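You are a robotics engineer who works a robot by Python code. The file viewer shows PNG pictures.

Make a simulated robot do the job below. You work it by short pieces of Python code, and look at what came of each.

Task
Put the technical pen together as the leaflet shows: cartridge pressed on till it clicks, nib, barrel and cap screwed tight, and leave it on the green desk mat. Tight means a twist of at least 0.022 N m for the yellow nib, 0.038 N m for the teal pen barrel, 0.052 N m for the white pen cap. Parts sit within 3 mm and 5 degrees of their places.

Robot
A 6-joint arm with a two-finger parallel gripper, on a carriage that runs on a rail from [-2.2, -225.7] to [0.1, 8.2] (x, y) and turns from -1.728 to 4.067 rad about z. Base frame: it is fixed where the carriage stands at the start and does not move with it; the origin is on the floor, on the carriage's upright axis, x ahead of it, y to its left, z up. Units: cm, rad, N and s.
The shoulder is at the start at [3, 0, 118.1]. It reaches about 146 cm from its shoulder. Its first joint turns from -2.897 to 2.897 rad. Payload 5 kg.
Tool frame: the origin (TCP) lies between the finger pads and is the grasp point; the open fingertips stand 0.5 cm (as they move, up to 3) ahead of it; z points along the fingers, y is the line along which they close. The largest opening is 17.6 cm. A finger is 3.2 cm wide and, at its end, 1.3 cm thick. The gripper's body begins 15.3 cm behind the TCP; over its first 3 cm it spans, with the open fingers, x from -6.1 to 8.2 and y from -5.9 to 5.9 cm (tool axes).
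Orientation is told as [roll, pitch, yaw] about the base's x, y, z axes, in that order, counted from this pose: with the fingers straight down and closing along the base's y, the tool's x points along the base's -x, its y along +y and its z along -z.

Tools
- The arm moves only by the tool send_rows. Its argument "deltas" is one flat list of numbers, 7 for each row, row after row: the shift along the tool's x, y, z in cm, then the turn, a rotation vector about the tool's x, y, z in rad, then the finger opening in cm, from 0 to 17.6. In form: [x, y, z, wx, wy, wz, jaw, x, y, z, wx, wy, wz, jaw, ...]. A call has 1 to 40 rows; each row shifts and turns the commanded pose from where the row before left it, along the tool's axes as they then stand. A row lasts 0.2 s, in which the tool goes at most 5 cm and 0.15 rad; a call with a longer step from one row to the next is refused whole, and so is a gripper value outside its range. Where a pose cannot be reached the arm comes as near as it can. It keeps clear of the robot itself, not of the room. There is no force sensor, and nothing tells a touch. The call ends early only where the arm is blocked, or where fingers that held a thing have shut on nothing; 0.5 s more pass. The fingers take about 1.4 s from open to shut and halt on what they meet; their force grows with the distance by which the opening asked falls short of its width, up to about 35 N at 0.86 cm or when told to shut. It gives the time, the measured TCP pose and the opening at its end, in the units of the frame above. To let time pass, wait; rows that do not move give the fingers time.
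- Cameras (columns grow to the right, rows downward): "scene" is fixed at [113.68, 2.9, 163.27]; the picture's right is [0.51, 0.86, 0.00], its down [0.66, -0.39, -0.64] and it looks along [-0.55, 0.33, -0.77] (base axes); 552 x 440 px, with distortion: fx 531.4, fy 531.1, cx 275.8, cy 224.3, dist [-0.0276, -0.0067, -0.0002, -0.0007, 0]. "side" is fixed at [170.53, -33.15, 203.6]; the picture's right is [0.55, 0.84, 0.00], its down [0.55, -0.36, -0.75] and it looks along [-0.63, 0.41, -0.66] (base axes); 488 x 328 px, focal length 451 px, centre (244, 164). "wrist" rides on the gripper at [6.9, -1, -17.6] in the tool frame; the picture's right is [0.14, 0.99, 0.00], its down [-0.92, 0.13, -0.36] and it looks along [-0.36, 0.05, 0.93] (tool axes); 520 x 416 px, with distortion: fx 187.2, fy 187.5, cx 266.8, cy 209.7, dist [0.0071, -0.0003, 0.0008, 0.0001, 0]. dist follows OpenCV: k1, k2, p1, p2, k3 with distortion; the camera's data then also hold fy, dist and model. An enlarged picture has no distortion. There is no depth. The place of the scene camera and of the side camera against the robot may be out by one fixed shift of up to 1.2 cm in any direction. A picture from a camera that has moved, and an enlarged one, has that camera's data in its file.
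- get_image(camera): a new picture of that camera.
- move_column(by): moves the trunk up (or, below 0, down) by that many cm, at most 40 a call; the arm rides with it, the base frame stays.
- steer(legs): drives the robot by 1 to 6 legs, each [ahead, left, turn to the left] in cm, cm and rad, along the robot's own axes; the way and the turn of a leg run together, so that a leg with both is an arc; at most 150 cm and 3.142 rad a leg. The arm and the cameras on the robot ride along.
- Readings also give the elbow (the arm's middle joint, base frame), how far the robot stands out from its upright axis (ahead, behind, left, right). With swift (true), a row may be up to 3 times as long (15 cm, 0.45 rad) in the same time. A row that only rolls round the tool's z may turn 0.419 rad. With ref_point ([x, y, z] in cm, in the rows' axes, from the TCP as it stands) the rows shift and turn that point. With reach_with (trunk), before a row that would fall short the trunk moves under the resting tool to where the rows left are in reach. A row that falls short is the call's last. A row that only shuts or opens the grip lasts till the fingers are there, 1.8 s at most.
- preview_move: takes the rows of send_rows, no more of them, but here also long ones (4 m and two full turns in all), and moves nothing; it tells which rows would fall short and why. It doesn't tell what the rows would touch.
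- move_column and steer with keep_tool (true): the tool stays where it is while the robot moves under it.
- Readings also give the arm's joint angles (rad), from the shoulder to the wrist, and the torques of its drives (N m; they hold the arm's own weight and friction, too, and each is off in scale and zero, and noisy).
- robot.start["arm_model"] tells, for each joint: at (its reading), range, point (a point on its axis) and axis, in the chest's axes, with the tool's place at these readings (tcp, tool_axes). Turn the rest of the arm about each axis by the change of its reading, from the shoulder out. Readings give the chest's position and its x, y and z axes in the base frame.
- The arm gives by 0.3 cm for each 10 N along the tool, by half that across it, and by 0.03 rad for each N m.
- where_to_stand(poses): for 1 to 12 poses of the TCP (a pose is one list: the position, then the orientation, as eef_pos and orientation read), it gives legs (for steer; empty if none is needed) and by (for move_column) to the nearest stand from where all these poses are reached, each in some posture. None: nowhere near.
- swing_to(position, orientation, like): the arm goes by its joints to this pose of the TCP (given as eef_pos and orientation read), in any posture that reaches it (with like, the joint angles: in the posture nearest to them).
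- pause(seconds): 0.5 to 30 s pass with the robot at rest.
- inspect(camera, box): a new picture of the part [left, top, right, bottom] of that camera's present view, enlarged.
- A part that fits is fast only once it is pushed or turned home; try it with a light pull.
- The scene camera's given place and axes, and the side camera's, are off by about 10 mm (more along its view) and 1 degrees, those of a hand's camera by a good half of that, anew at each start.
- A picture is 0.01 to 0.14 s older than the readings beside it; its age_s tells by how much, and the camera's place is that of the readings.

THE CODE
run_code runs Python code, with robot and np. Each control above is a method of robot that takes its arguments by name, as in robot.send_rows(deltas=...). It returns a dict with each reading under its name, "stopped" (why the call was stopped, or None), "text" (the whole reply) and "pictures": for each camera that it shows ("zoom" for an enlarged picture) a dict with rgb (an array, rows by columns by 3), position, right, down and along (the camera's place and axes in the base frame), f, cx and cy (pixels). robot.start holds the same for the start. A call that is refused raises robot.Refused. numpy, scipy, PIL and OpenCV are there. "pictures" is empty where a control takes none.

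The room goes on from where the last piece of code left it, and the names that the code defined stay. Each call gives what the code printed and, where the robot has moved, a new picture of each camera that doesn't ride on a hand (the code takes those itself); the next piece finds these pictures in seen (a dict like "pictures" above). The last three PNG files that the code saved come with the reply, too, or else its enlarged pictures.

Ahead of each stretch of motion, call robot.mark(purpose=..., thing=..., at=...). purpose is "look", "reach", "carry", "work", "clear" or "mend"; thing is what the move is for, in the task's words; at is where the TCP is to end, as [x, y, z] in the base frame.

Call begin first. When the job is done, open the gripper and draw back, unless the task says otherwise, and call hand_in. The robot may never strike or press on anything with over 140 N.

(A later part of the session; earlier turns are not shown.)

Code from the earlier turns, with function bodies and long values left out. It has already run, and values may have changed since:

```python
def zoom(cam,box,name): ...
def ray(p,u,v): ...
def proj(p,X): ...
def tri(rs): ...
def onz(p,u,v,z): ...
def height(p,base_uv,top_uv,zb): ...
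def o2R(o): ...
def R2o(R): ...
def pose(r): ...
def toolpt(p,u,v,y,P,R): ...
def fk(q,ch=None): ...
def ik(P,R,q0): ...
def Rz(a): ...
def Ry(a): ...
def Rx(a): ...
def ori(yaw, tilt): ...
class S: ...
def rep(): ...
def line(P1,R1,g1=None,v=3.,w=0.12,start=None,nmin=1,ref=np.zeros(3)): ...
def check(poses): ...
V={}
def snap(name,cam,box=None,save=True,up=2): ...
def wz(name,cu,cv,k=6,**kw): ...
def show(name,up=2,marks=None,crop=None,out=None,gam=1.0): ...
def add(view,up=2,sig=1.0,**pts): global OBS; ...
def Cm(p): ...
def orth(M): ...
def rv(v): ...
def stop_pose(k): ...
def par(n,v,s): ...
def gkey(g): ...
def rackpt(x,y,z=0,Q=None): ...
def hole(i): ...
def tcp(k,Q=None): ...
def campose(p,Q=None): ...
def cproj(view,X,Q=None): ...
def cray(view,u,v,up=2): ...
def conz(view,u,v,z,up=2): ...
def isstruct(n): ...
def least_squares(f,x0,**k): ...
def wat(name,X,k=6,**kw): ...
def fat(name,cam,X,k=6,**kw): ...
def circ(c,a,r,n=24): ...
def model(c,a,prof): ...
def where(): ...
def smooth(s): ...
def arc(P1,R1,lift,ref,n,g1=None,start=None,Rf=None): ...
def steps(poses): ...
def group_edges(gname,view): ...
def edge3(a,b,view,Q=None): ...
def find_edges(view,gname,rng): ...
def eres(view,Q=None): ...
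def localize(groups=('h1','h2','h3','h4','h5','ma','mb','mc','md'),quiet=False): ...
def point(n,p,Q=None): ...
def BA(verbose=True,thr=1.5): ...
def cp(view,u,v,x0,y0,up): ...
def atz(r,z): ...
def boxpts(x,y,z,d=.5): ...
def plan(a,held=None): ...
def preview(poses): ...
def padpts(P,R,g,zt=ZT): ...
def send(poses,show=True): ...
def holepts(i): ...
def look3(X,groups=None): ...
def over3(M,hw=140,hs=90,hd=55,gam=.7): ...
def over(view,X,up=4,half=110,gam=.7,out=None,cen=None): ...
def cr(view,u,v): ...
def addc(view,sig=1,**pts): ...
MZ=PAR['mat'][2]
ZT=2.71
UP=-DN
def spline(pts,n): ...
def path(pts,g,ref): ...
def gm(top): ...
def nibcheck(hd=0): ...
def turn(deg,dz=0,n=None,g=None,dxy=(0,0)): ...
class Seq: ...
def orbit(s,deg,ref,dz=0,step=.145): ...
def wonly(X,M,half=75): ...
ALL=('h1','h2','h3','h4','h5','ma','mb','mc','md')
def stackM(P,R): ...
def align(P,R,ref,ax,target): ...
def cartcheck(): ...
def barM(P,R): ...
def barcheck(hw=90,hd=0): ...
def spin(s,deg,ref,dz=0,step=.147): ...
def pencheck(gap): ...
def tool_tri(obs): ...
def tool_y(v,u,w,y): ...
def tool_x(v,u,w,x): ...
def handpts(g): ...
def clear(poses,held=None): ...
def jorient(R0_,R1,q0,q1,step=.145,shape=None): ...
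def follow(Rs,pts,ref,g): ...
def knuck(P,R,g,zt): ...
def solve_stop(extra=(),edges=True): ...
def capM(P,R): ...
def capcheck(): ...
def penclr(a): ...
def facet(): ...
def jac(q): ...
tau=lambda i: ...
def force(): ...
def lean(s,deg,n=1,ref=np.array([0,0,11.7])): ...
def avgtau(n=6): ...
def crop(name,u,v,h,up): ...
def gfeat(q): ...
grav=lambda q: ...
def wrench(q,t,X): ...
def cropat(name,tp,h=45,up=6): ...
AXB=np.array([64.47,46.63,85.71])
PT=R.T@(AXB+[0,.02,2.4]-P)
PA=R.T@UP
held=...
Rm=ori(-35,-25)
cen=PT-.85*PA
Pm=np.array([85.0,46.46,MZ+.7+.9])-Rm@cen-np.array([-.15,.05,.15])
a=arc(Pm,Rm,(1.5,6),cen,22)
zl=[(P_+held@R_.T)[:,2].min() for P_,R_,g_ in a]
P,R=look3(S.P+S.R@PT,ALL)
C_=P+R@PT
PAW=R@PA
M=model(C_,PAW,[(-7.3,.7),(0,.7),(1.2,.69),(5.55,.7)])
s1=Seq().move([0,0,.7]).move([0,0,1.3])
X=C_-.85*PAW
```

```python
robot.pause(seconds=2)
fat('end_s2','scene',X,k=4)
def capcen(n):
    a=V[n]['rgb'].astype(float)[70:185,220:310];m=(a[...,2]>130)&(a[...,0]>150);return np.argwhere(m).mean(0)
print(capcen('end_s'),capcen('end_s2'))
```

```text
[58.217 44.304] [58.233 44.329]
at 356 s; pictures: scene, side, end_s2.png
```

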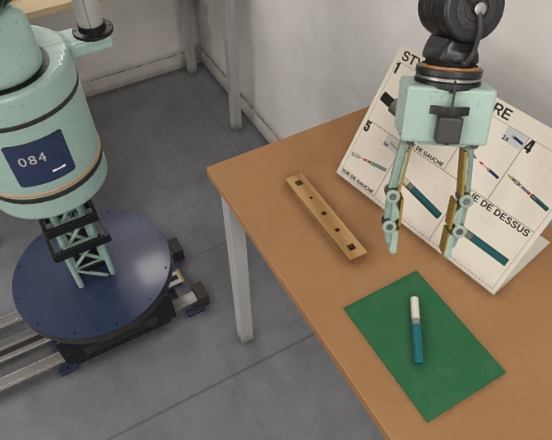

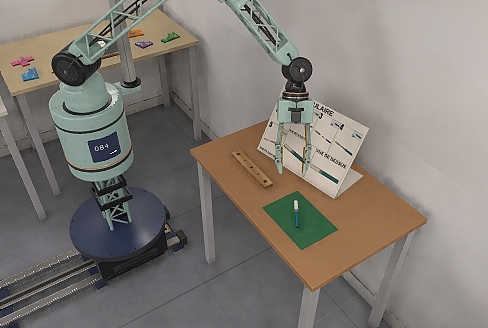

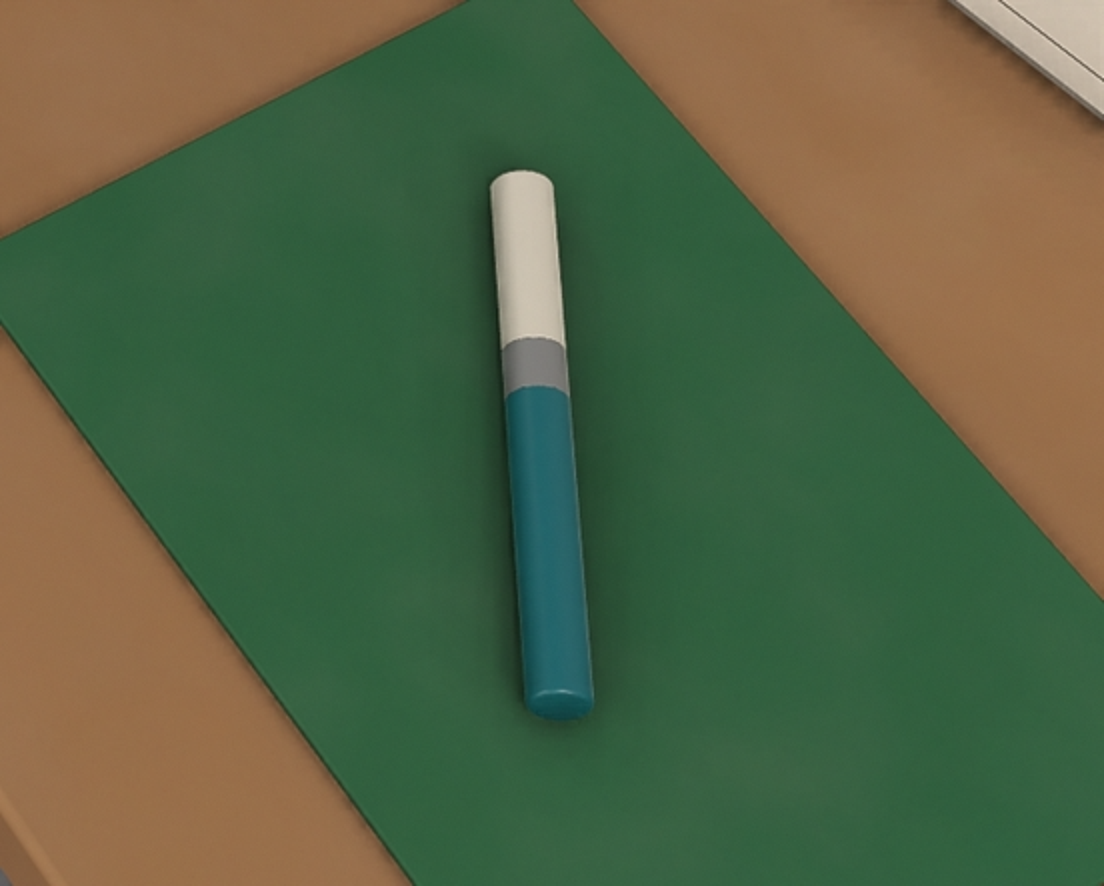

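Request:
hand_in()

```text
Handed in.
```

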